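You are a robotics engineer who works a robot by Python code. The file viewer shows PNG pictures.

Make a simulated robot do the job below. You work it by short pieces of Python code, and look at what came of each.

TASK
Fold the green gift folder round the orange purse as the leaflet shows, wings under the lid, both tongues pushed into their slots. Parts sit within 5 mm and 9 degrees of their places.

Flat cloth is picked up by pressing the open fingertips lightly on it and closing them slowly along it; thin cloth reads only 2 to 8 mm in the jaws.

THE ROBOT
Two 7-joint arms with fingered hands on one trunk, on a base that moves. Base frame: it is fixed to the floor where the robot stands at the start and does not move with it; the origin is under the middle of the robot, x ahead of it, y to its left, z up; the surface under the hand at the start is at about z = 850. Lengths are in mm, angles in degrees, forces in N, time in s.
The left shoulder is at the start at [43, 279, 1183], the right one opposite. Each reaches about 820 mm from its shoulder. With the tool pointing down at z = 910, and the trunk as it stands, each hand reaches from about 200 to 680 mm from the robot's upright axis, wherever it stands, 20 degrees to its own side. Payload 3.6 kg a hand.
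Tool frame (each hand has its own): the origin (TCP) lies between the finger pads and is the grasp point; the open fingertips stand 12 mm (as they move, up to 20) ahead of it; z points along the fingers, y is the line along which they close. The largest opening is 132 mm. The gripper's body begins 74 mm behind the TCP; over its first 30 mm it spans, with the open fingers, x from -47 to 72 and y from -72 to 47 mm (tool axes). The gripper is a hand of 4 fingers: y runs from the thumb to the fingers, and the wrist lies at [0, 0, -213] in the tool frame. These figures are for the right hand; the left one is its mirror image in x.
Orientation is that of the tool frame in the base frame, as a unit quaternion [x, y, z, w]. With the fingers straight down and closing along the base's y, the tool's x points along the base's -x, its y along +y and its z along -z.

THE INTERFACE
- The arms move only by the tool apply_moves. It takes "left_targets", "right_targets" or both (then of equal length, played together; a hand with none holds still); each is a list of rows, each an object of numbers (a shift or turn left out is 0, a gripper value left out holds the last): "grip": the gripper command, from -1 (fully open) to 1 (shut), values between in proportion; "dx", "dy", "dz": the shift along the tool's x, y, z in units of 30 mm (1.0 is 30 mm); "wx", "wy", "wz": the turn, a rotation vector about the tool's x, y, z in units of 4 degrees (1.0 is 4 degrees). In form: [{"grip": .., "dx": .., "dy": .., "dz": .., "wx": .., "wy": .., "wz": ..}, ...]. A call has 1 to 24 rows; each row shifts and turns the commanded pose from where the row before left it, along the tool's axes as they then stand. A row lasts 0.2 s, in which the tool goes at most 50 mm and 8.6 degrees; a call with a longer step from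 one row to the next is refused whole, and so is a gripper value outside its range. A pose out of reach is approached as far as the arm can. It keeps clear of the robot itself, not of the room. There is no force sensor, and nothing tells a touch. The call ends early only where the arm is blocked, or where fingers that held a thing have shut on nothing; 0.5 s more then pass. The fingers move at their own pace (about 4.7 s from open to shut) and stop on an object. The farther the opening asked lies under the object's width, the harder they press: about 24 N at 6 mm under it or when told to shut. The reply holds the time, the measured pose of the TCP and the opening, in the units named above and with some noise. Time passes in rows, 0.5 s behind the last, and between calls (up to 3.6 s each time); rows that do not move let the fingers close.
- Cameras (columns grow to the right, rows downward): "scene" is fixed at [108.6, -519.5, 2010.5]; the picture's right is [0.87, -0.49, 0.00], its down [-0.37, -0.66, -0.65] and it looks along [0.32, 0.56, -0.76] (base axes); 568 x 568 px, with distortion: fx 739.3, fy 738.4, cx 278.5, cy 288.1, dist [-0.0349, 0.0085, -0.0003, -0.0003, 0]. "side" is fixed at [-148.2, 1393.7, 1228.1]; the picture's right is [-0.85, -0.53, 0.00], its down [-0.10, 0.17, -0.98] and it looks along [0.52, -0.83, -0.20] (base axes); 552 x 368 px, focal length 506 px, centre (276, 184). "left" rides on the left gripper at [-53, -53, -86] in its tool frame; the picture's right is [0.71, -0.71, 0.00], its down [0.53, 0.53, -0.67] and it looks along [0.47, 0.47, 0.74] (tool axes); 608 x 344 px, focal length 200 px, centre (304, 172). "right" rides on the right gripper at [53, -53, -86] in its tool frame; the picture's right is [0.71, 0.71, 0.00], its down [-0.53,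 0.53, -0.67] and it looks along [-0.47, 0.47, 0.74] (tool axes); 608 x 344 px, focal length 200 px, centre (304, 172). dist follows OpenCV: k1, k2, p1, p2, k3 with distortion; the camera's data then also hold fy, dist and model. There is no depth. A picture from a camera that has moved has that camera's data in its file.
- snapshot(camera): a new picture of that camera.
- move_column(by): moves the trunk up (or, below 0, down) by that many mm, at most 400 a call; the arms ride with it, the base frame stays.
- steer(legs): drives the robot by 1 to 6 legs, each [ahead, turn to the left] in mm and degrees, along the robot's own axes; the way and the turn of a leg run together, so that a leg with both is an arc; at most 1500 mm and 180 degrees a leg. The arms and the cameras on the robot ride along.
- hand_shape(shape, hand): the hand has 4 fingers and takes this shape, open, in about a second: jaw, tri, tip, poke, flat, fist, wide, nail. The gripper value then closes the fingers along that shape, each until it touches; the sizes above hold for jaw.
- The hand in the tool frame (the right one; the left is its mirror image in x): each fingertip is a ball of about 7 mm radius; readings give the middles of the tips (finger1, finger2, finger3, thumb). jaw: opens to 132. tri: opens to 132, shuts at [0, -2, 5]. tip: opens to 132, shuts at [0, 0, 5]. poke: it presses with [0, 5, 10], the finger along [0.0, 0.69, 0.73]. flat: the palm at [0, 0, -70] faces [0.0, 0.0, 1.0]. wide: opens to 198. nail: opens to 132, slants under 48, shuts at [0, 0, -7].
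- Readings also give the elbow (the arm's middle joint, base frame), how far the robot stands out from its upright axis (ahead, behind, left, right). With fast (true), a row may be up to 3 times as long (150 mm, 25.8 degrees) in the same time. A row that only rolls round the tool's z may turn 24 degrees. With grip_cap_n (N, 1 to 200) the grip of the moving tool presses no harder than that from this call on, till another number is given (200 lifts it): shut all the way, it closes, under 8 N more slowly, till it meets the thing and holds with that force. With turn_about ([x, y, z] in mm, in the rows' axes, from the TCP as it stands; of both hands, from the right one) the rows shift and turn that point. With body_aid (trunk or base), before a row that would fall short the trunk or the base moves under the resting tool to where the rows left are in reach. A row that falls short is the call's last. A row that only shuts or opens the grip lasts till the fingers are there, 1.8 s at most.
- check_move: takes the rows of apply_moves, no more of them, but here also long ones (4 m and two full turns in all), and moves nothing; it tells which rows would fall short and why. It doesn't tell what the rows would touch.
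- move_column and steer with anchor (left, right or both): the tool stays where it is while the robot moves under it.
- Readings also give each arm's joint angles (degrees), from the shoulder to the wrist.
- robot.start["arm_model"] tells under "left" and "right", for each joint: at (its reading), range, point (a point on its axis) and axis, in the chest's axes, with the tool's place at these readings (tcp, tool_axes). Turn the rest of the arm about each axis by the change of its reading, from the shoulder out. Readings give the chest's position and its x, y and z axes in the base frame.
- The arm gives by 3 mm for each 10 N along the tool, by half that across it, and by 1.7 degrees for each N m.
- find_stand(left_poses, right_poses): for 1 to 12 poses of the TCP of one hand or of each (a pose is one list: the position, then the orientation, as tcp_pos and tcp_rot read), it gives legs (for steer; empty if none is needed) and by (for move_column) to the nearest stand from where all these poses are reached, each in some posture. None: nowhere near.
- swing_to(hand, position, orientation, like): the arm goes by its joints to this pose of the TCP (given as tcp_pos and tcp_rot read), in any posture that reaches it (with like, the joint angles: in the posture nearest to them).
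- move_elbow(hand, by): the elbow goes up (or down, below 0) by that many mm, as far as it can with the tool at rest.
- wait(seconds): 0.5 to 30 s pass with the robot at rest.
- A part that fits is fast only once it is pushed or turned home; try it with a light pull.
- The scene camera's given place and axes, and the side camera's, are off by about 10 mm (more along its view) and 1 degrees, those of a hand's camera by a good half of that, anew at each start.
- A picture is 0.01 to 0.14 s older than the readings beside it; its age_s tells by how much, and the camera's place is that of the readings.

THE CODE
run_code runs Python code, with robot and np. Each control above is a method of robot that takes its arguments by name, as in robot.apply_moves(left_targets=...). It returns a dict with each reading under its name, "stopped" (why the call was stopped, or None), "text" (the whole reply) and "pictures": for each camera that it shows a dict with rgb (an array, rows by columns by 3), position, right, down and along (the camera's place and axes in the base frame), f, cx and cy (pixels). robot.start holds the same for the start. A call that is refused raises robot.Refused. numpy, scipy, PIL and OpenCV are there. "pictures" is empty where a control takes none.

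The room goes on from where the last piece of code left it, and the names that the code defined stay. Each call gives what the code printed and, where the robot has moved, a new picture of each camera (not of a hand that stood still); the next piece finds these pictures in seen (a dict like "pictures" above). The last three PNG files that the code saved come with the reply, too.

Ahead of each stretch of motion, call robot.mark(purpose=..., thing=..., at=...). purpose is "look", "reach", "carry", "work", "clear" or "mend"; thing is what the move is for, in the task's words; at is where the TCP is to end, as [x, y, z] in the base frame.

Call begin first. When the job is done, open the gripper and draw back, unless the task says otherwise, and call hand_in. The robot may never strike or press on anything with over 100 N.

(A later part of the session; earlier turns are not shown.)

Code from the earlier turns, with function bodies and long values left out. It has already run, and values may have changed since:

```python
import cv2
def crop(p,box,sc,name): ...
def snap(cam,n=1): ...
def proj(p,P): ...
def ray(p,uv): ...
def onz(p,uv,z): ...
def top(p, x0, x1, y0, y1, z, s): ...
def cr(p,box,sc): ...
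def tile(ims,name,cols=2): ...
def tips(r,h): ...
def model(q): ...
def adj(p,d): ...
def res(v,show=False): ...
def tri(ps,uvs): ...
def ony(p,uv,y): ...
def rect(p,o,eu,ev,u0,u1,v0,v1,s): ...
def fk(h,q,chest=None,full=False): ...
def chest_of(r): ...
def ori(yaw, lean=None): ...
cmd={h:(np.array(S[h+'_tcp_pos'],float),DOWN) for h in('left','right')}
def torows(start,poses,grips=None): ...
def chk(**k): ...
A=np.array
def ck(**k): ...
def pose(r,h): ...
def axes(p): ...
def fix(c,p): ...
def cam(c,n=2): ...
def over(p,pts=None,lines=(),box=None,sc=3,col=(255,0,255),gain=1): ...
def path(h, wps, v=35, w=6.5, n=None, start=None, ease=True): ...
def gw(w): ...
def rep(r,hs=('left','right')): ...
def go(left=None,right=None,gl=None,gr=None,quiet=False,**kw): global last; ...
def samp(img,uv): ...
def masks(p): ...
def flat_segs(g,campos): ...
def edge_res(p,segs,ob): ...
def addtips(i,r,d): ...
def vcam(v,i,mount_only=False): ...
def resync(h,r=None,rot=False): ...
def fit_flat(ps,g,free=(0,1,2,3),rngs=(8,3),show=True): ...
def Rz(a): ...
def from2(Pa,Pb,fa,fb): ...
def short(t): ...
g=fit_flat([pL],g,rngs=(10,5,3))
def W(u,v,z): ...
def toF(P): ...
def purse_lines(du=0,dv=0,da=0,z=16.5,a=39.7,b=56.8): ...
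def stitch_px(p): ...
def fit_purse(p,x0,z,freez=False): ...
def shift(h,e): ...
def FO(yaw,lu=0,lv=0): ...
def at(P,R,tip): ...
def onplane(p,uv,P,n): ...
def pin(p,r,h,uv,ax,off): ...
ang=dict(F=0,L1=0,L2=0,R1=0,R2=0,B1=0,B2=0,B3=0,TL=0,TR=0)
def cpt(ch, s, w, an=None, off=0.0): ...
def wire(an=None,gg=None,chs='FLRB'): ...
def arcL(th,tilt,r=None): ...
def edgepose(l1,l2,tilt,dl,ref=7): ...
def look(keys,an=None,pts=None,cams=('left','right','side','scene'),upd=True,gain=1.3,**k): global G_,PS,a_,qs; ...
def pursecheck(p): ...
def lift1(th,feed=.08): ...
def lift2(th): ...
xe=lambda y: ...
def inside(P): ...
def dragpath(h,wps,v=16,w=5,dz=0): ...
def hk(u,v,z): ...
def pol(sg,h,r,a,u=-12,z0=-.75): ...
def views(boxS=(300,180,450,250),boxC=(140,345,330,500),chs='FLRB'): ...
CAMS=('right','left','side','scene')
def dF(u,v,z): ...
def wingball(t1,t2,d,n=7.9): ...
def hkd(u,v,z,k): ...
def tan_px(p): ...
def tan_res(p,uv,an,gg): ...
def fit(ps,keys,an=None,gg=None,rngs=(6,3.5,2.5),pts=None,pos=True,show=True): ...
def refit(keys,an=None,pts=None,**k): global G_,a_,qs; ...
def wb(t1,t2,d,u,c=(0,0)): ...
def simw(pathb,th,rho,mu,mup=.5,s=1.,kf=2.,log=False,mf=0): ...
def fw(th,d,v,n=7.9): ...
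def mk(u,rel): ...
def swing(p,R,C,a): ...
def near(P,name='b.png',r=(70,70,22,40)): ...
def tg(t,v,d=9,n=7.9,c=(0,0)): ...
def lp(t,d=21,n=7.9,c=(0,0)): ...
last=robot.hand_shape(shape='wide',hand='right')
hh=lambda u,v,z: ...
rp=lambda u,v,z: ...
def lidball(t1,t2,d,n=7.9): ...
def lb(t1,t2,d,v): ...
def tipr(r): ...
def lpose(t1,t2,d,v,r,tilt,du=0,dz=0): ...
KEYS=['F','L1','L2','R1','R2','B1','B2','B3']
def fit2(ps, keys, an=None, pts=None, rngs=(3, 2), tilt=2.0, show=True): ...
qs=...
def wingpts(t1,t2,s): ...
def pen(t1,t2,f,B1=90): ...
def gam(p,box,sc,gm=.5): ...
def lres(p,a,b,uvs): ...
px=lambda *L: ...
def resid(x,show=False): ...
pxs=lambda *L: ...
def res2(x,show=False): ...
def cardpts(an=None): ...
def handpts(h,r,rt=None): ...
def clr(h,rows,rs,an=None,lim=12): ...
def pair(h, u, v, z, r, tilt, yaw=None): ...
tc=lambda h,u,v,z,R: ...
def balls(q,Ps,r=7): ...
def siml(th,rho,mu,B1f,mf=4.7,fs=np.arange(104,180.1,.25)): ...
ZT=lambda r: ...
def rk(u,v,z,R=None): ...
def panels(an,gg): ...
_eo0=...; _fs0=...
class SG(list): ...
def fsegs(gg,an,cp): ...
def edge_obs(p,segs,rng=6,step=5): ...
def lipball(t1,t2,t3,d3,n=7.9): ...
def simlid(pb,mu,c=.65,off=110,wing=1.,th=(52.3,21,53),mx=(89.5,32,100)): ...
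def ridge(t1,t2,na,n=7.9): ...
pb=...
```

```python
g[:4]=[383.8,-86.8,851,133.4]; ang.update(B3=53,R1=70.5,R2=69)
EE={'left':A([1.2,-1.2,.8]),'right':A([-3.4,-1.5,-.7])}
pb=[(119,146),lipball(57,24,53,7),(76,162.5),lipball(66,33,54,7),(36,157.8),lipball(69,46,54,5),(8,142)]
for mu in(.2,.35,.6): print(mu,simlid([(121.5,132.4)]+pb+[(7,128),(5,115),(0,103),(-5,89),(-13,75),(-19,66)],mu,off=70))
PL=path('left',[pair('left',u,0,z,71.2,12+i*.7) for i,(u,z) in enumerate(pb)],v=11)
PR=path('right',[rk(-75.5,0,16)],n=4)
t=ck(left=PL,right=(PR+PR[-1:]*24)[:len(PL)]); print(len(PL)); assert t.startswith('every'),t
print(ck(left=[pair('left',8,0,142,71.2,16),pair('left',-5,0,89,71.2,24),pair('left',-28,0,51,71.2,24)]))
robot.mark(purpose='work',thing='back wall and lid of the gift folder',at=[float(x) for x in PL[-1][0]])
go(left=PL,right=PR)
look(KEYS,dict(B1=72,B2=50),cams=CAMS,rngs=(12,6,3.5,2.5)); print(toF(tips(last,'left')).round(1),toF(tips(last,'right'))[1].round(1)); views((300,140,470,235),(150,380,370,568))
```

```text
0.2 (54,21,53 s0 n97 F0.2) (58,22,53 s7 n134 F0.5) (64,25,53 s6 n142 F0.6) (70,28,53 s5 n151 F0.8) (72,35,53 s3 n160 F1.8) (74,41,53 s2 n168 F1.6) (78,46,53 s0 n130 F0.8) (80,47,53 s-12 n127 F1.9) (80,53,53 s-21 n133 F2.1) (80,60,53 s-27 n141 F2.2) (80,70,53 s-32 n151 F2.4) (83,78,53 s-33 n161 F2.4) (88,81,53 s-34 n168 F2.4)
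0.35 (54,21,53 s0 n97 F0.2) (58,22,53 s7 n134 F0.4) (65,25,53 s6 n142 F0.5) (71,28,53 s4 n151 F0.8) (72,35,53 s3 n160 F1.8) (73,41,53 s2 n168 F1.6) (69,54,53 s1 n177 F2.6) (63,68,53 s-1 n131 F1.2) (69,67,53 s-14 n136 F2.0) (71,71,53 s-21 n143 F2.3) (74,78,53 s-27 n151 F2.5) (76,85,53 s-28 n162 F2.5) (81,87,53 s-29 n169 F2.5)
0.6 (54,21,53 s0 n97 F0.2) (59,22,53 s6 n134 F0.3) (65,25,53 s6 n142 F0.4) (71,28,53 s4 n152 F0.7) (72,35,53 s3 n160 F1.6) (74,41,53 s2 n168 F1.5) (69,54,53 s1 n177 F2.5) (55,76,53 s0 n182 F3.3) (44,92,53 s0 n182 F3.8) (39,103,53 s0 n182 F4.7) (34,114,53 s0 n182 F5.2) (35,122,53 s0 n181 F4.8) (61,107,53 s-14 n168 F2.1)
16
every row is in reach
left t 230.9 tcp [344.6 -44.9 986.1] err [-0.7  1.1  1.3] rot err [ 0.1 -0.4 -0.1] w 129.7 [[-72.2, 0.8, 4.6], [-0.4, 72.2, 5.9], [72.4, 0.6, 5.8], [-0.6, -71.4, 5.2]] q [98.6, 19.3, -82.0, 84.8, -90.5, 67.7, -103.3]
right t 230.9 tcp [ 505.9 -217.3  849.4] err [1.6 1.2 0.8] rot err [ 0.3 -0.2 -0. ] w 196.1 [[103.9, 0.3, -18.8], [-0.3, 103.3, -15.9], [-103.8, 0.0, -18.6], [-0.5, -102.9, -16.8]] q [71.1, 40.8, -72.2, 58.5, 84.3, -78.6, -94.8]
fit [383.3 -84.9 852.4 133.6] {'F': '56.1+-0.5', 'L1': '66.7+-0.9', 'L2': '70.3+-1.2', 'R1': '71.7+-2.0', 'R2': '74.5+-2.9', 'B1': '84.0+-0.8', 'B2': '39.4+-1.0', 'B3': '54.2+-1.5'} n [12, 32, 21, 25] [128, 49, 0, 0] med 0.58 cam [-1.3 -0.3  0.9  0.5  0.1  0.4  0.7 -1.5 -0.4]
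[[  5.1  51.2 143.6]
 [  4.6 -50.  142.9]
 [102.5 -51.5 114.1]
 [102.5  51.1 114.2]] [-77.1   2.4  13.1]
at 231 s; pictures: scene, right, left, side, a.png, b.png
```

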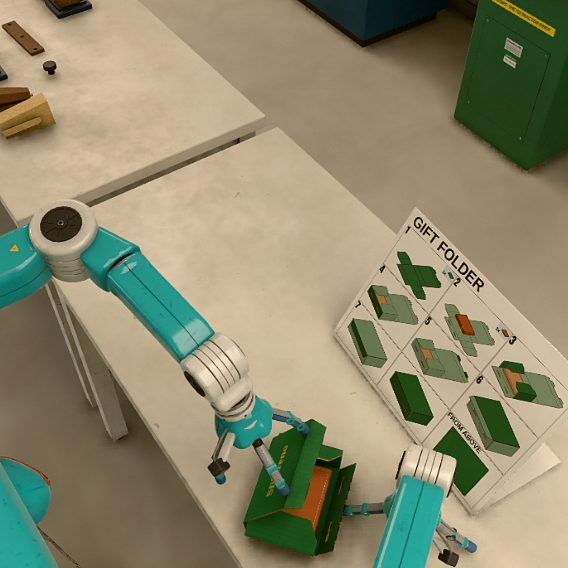

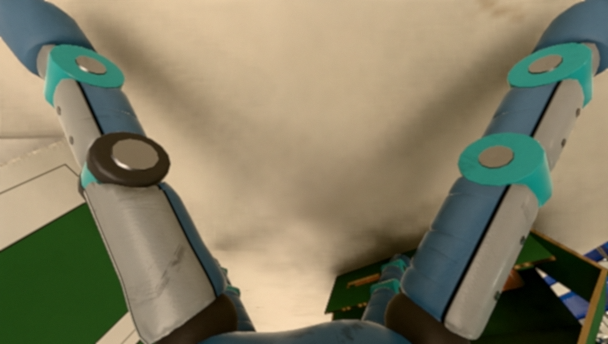

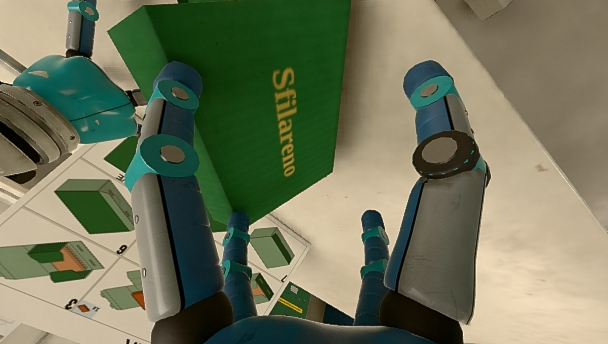

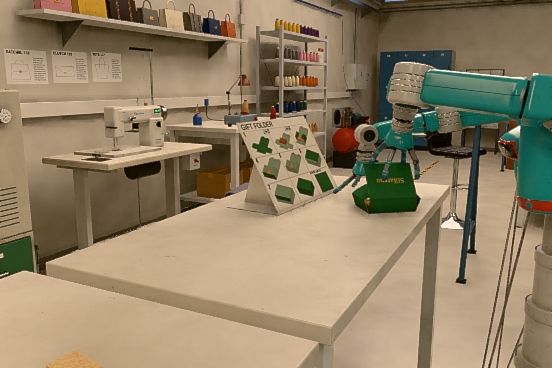

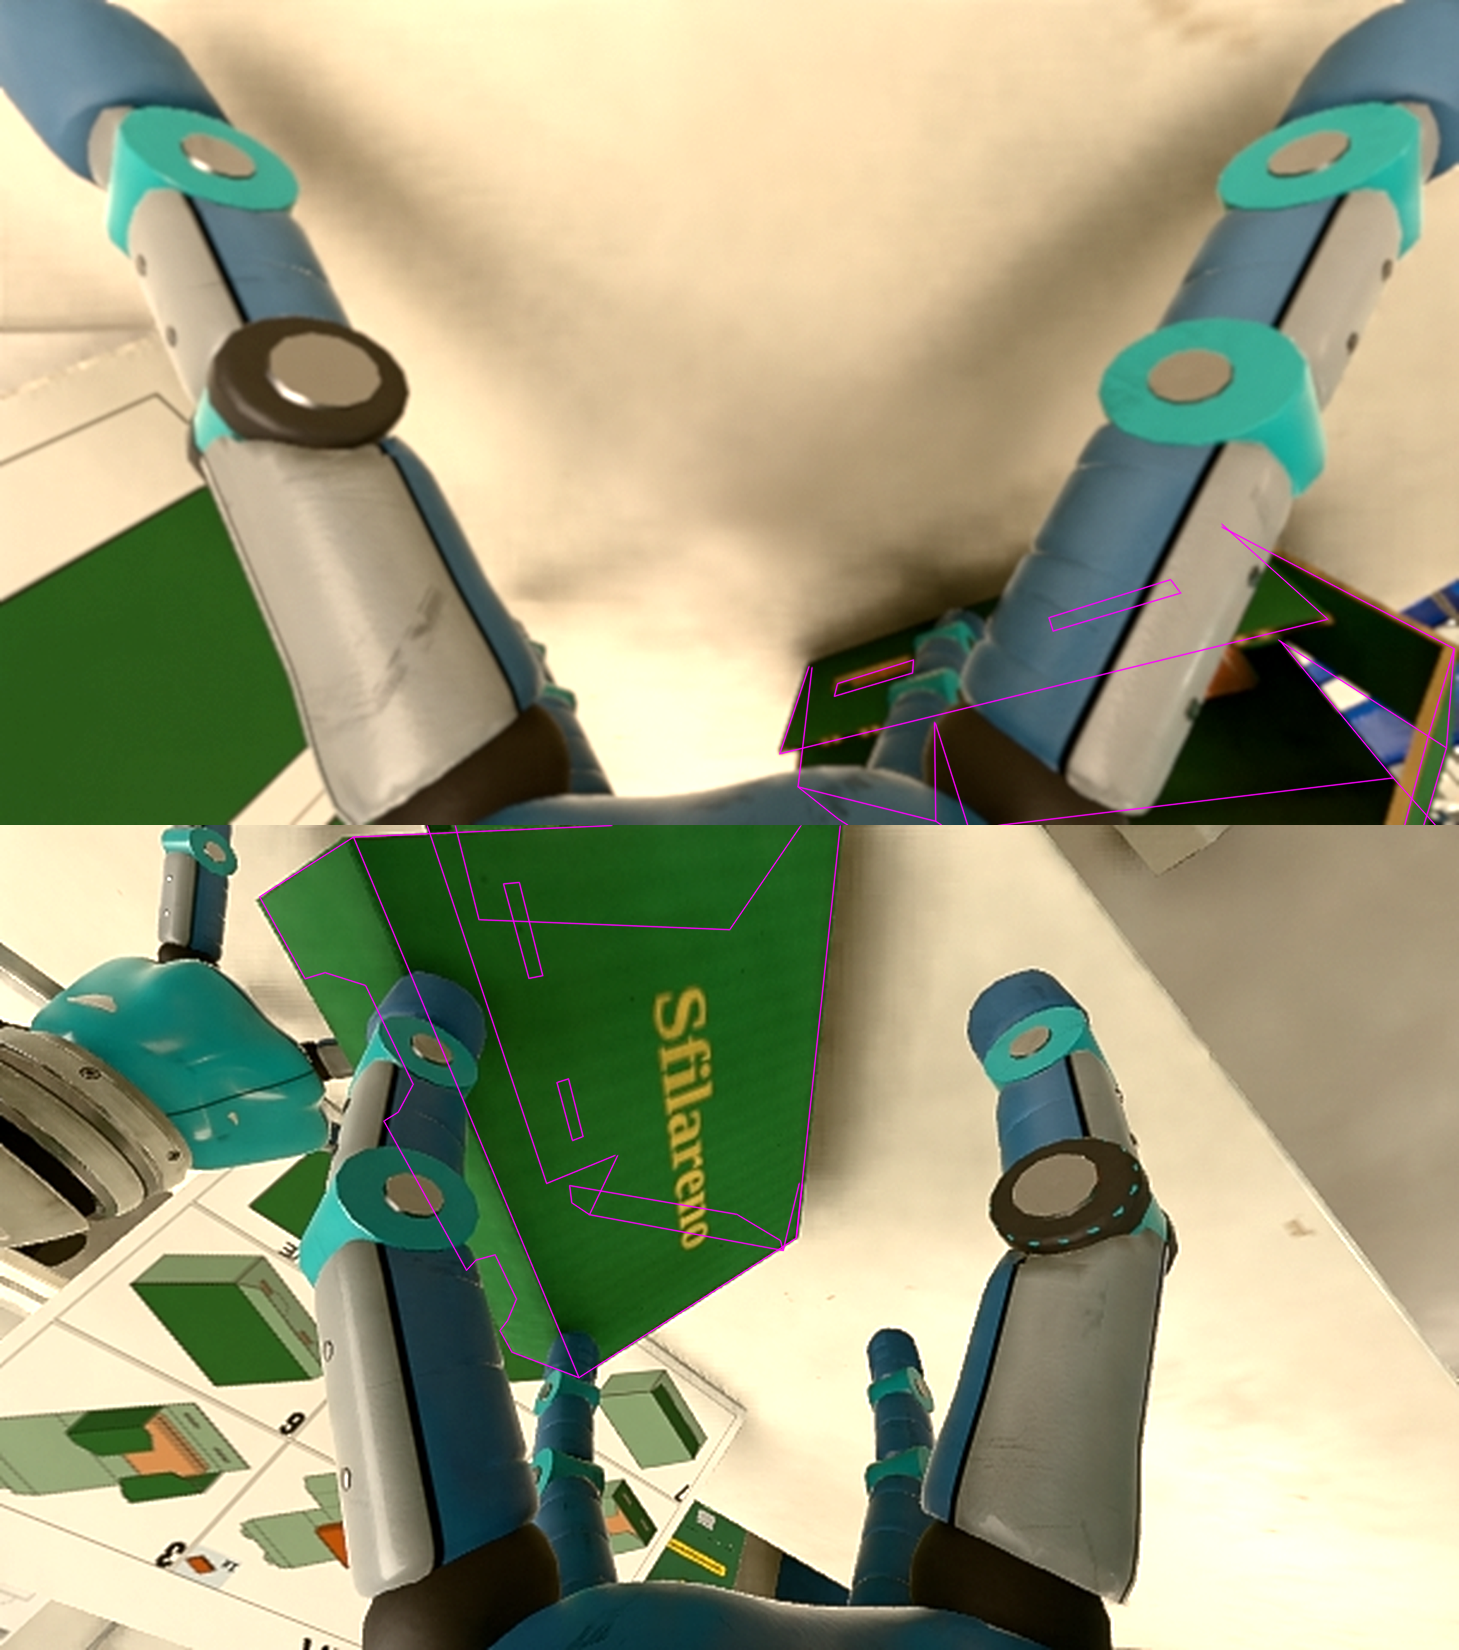

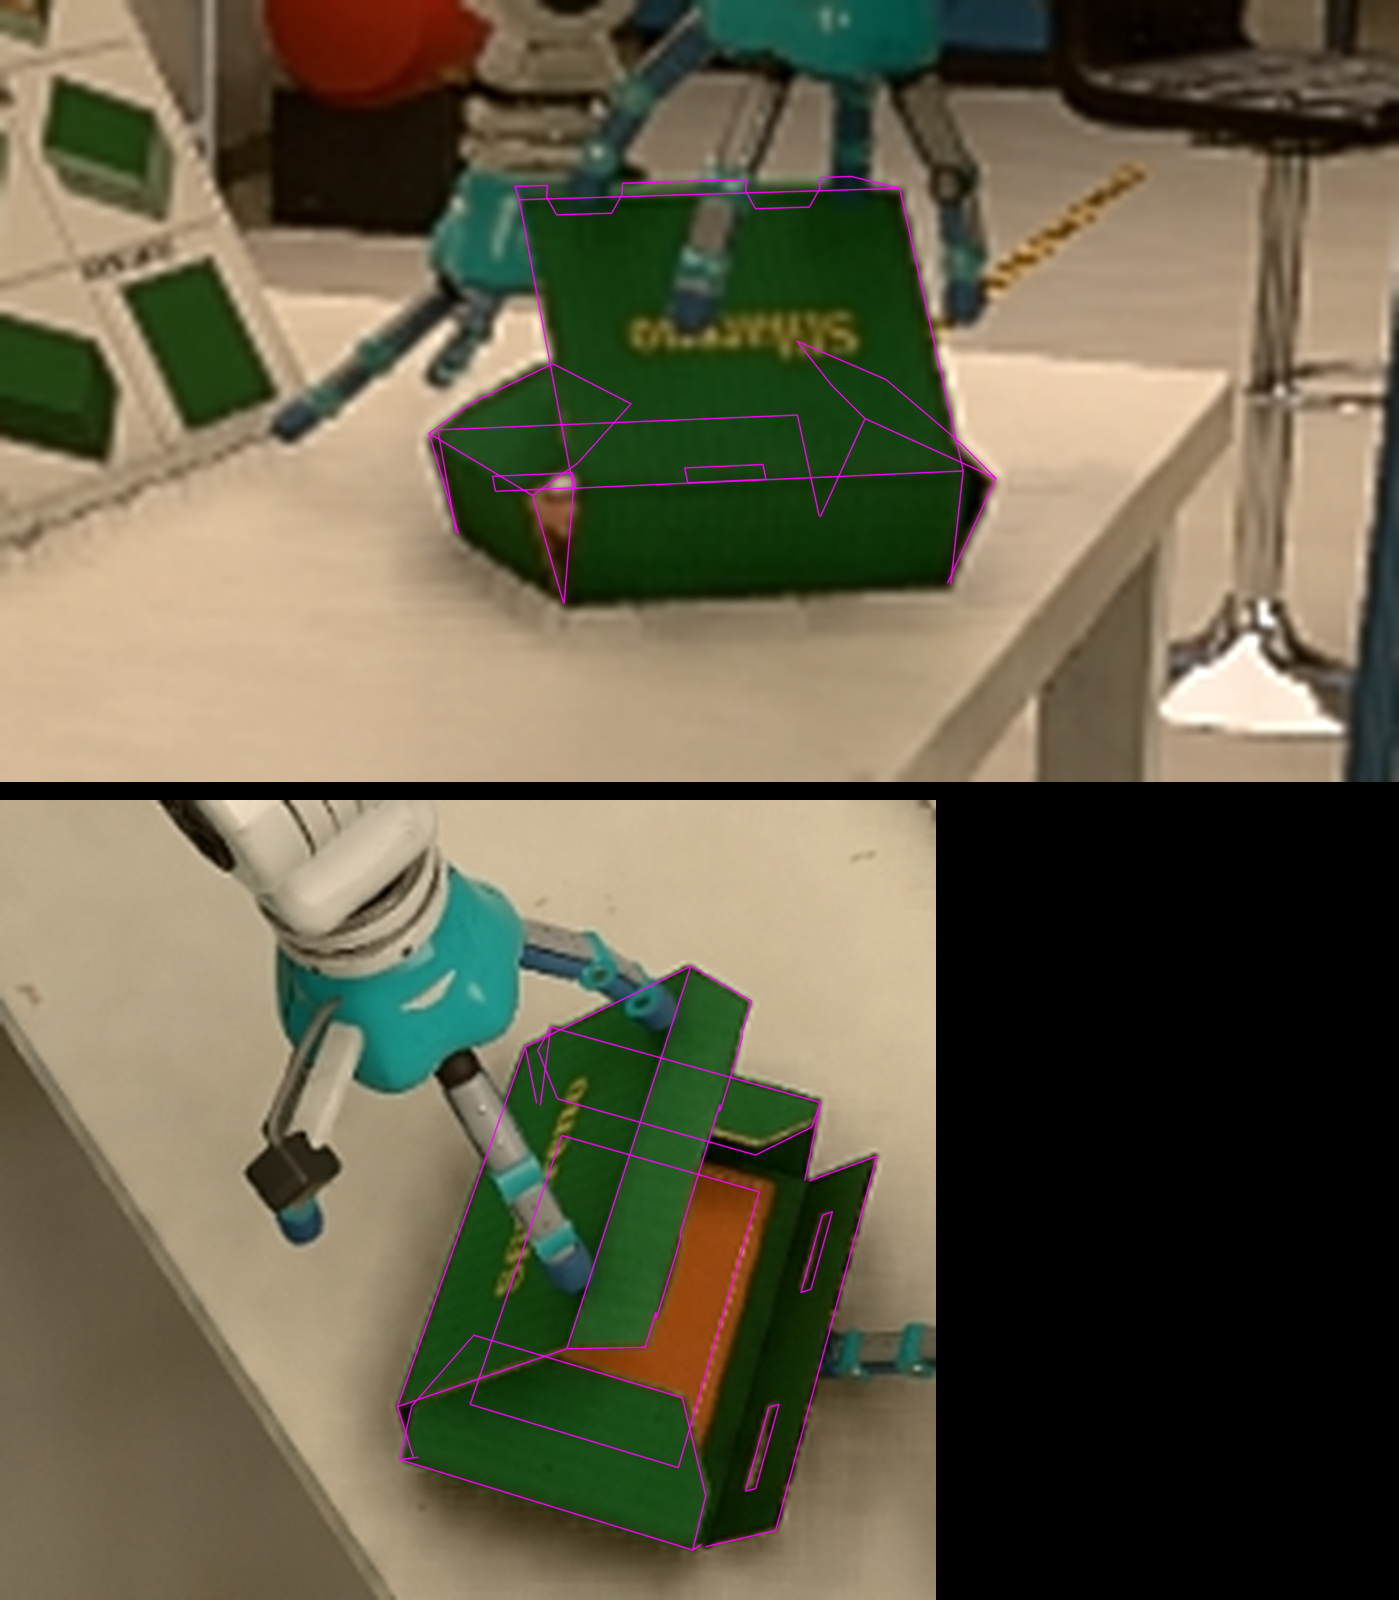

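```python
g[:4]=[383.3,-85.5,851,133.5]
pb=[(4,129),(0,116),(-4,103),(-9,90)]
PL=path('left',[pair('left',u,0,z,71.6,17.5+i*1.5) for i,(u,z) in enumerate(pb)],v=8)
t=ck(left=PL); assert t.startswith('every'),t
robot.mark(purpose='work',thing='lid of the gift folder',at=[float(x) for x in PL[-1][0]])
go(left=PL)
look(KEYS,dict(B1=84,B2=67,L1=68,L2=92,R1=70,R2=91),cams=CAMS,rngs=(12,6,3.5,2.5)); print(toF(tips(last,'left')).round(1),toF(tips(last,'right'))[1].round(1)); views((300,140,470,235),(180,400,400,568))
```

```text
left t 233.3 tcp [356.7 -57.1 928.1] err [-0.4  0.7  0.5] rot err [ 0.1  0.  -0.1] w 129.5 [[-72.2, 0.8, 4.6], [-0.1, 72.4, 4.7], [72.4, 0.6, 5.8], [-0.6, -71.4, 5.2]] q [93.3, 17.1, -86.8, 84.2, -99.4, 57.7, -100.0]
fit [385.  -91.4 851.4 132.9] {'F': '59.6+-0.6', 'L1': '74.8+-0.9', 'L2': '79.2+-1.0', 'R1': '55.5+-1.1', 'R2': '109.0+-1.3', 'B1': '71.2+-2.3', 'B2': '80.2+-2.4', 'B3': '50.7+-7.1'} n [16, 10, 10, 17] [143, 198, 0, 0] med 0.68 cam [-3.  -2.6 -1.4 -0.2  0.1 -0.8  0.5 -5.1 -1.9]
[[ -5.7  47.4  91.6]
 [ -4.4 -54.2  91.5]
 [ 89.8 -53.8  52.4]
 [ 88.4  48.7  53.1]] [-73.4  -0.7  14.5]
at 233 s; pictures: scene, left, side, a.png, b.png
```

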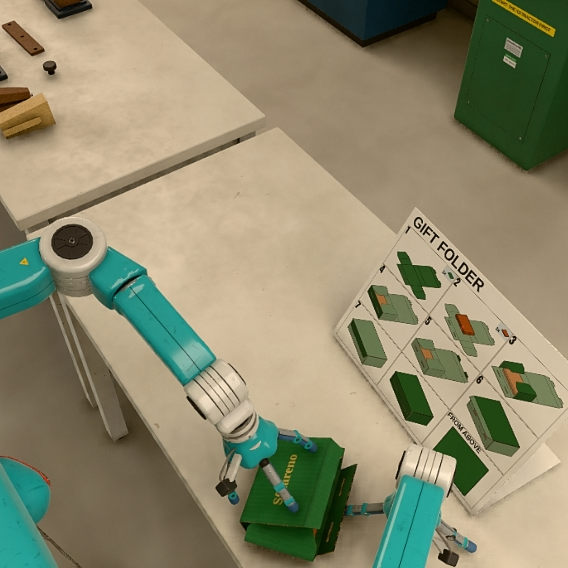

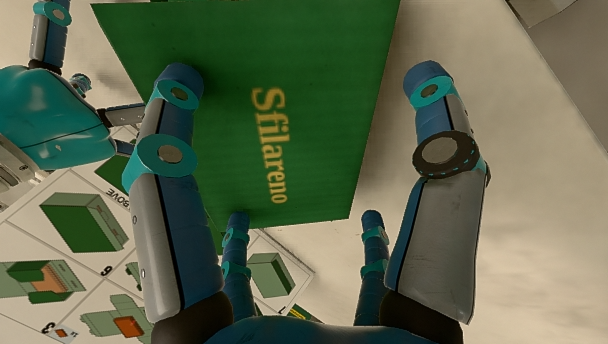

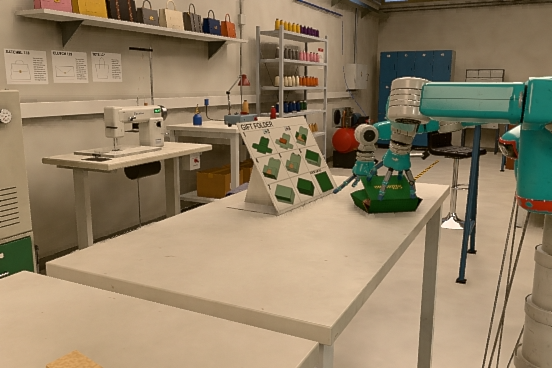

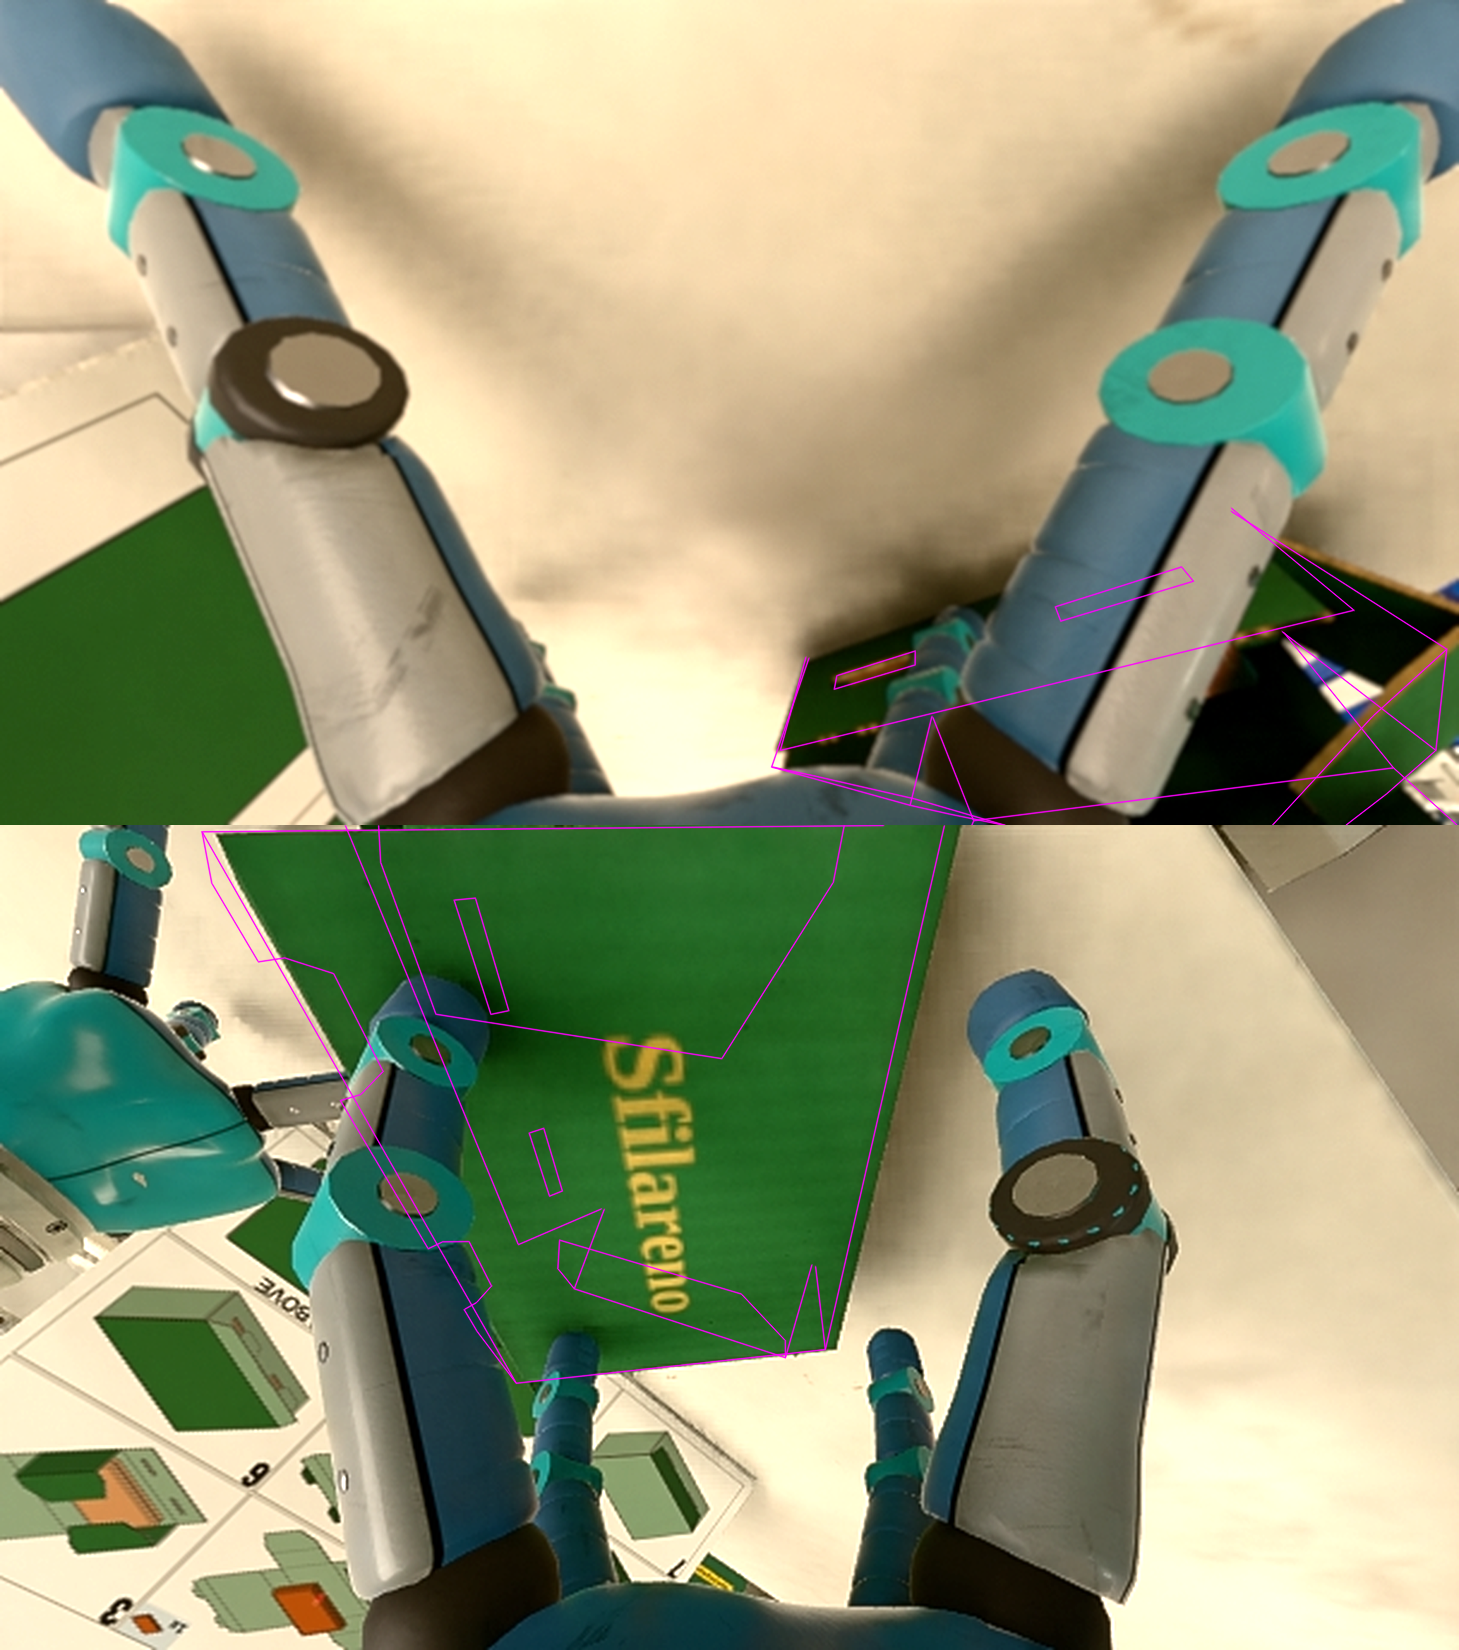

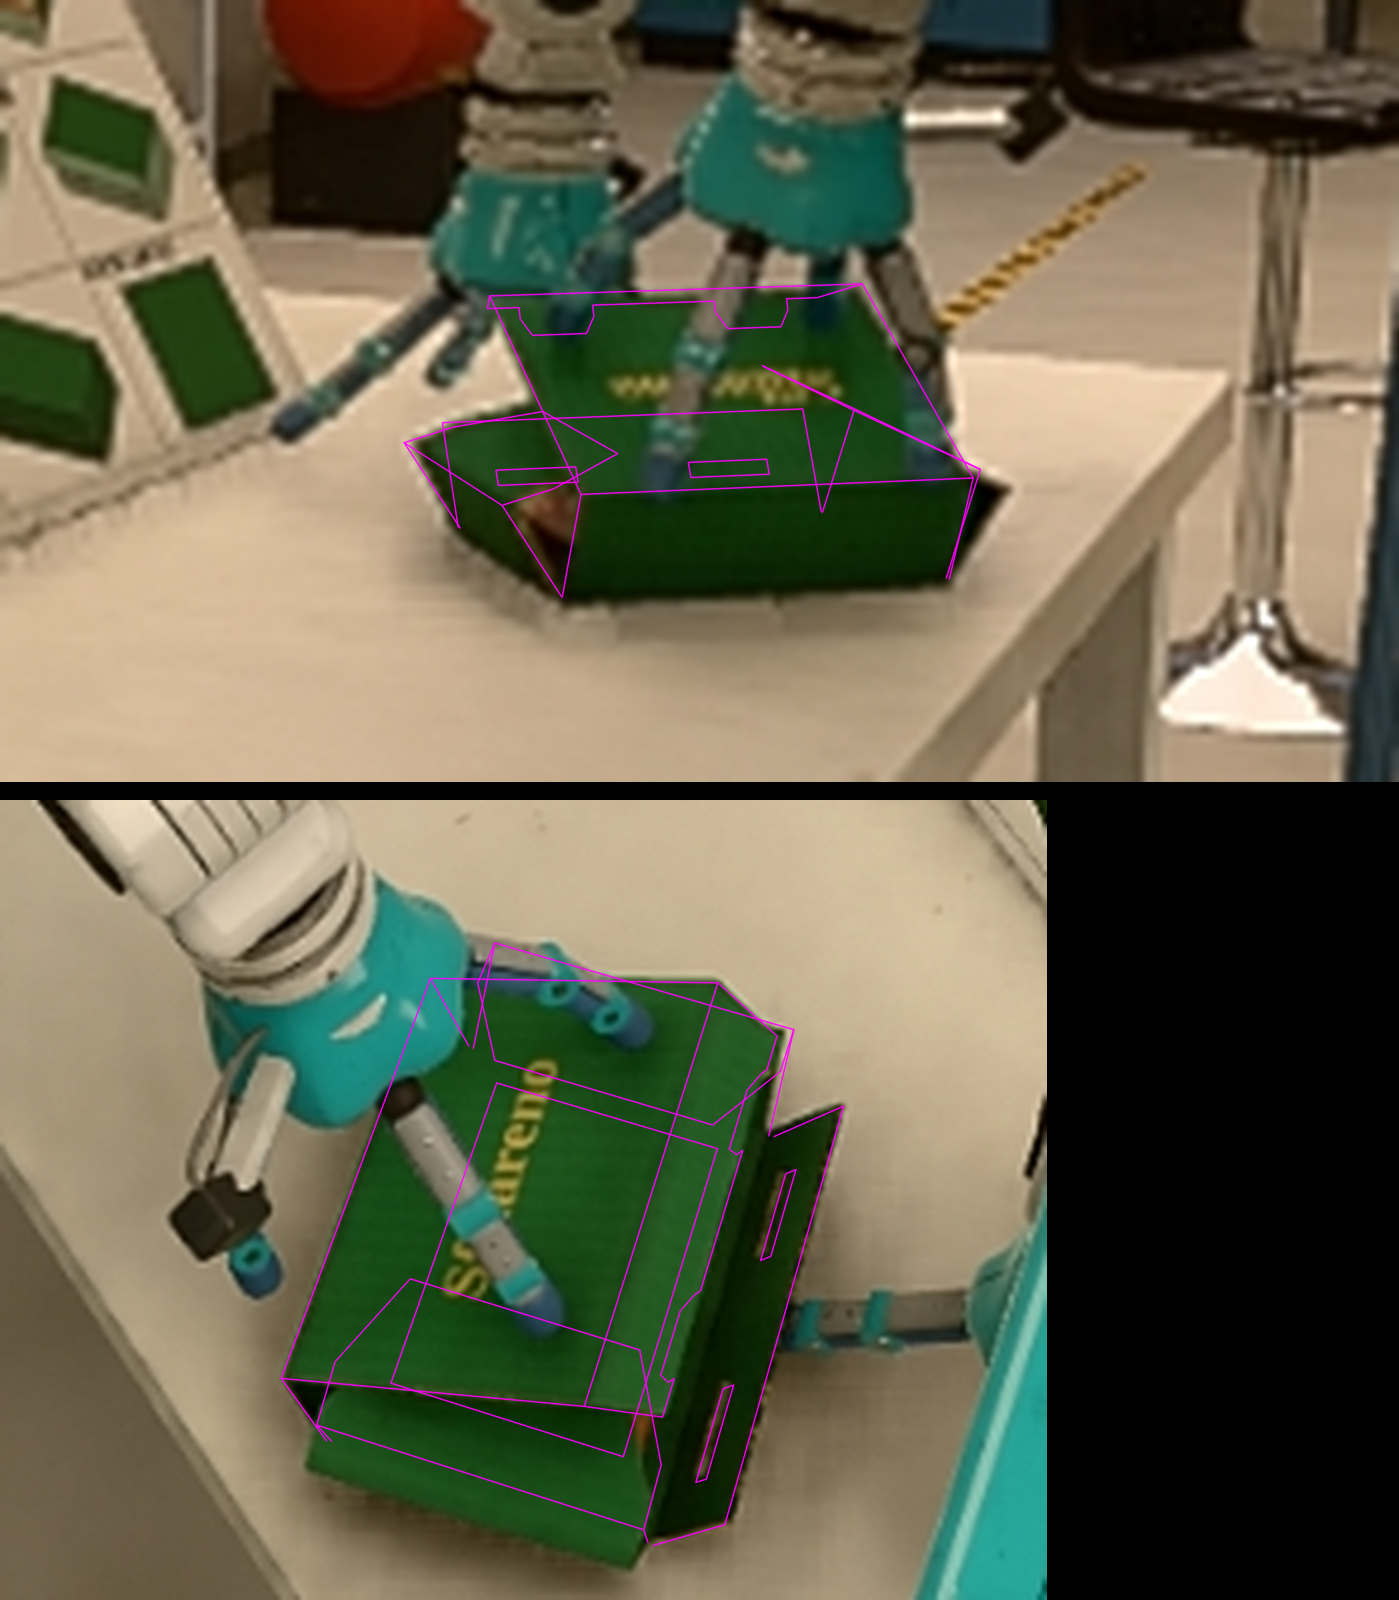

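```python
if '_tp0' not in globals(): _tp0=tan_px
def tan_px(p):
    t=_tp0(p)
    if len(t)==0: return t
    P=A([W(*cpt('B',s,w)) for s,w in((125,62),(190,62),(190,-62),(125,-62))])
    if ((P-p['position'])@p['along']).min()<5 or toF(p['position'])[0]<-100: return t
    q=proj(p,P).astype(np.float32); return t[[cv2.pointPolygonTest(q,(float(a),float(b)),False)<0 for a,b in t]]
g[:4]=[383.3,-85.5,851,133.5]; ang.update(F=56.5,B1=73,B2=77,L1=57,L2=100,R1=61,R2=97,B3=54)
refit(KEYS,rngs=(5,3.5,2.5)); print(toF(tips(last,'left')).round(1),toF(tips(last,'right'))[1].round(1)); views((300,140,470,235),(180,400,400,568))
```

```text
fit [384.6 -86.8 852.  133.3] {'F': '57.0+-0.6', 'L1': '57.8+-1.2', 'L2': '96.9+-1.3', 'R1': '52.4+-1.1', 'R2': '106.6+-2.5', 'B1': '72.4+-1.1', 'B2': '79.4+-1.2', 'B3': '55.0+-0.8'} n [20, 20, 10, 17] [131, 0, 0, 0] med 0.48 cam [-0.1 -0.2  0.4  0.6  0.3 -0.6  0.3 -2.1 -0.7]
[[ -9.   50.3  91. ]
 [ -8.4 -51.3  90.9]
 [ 85.8 -51.6  51.9]
 [ 85.2  50.9  52.6]] [-77.    2.6  14. ]
at 233 s; pictures: a.png, b.png
```

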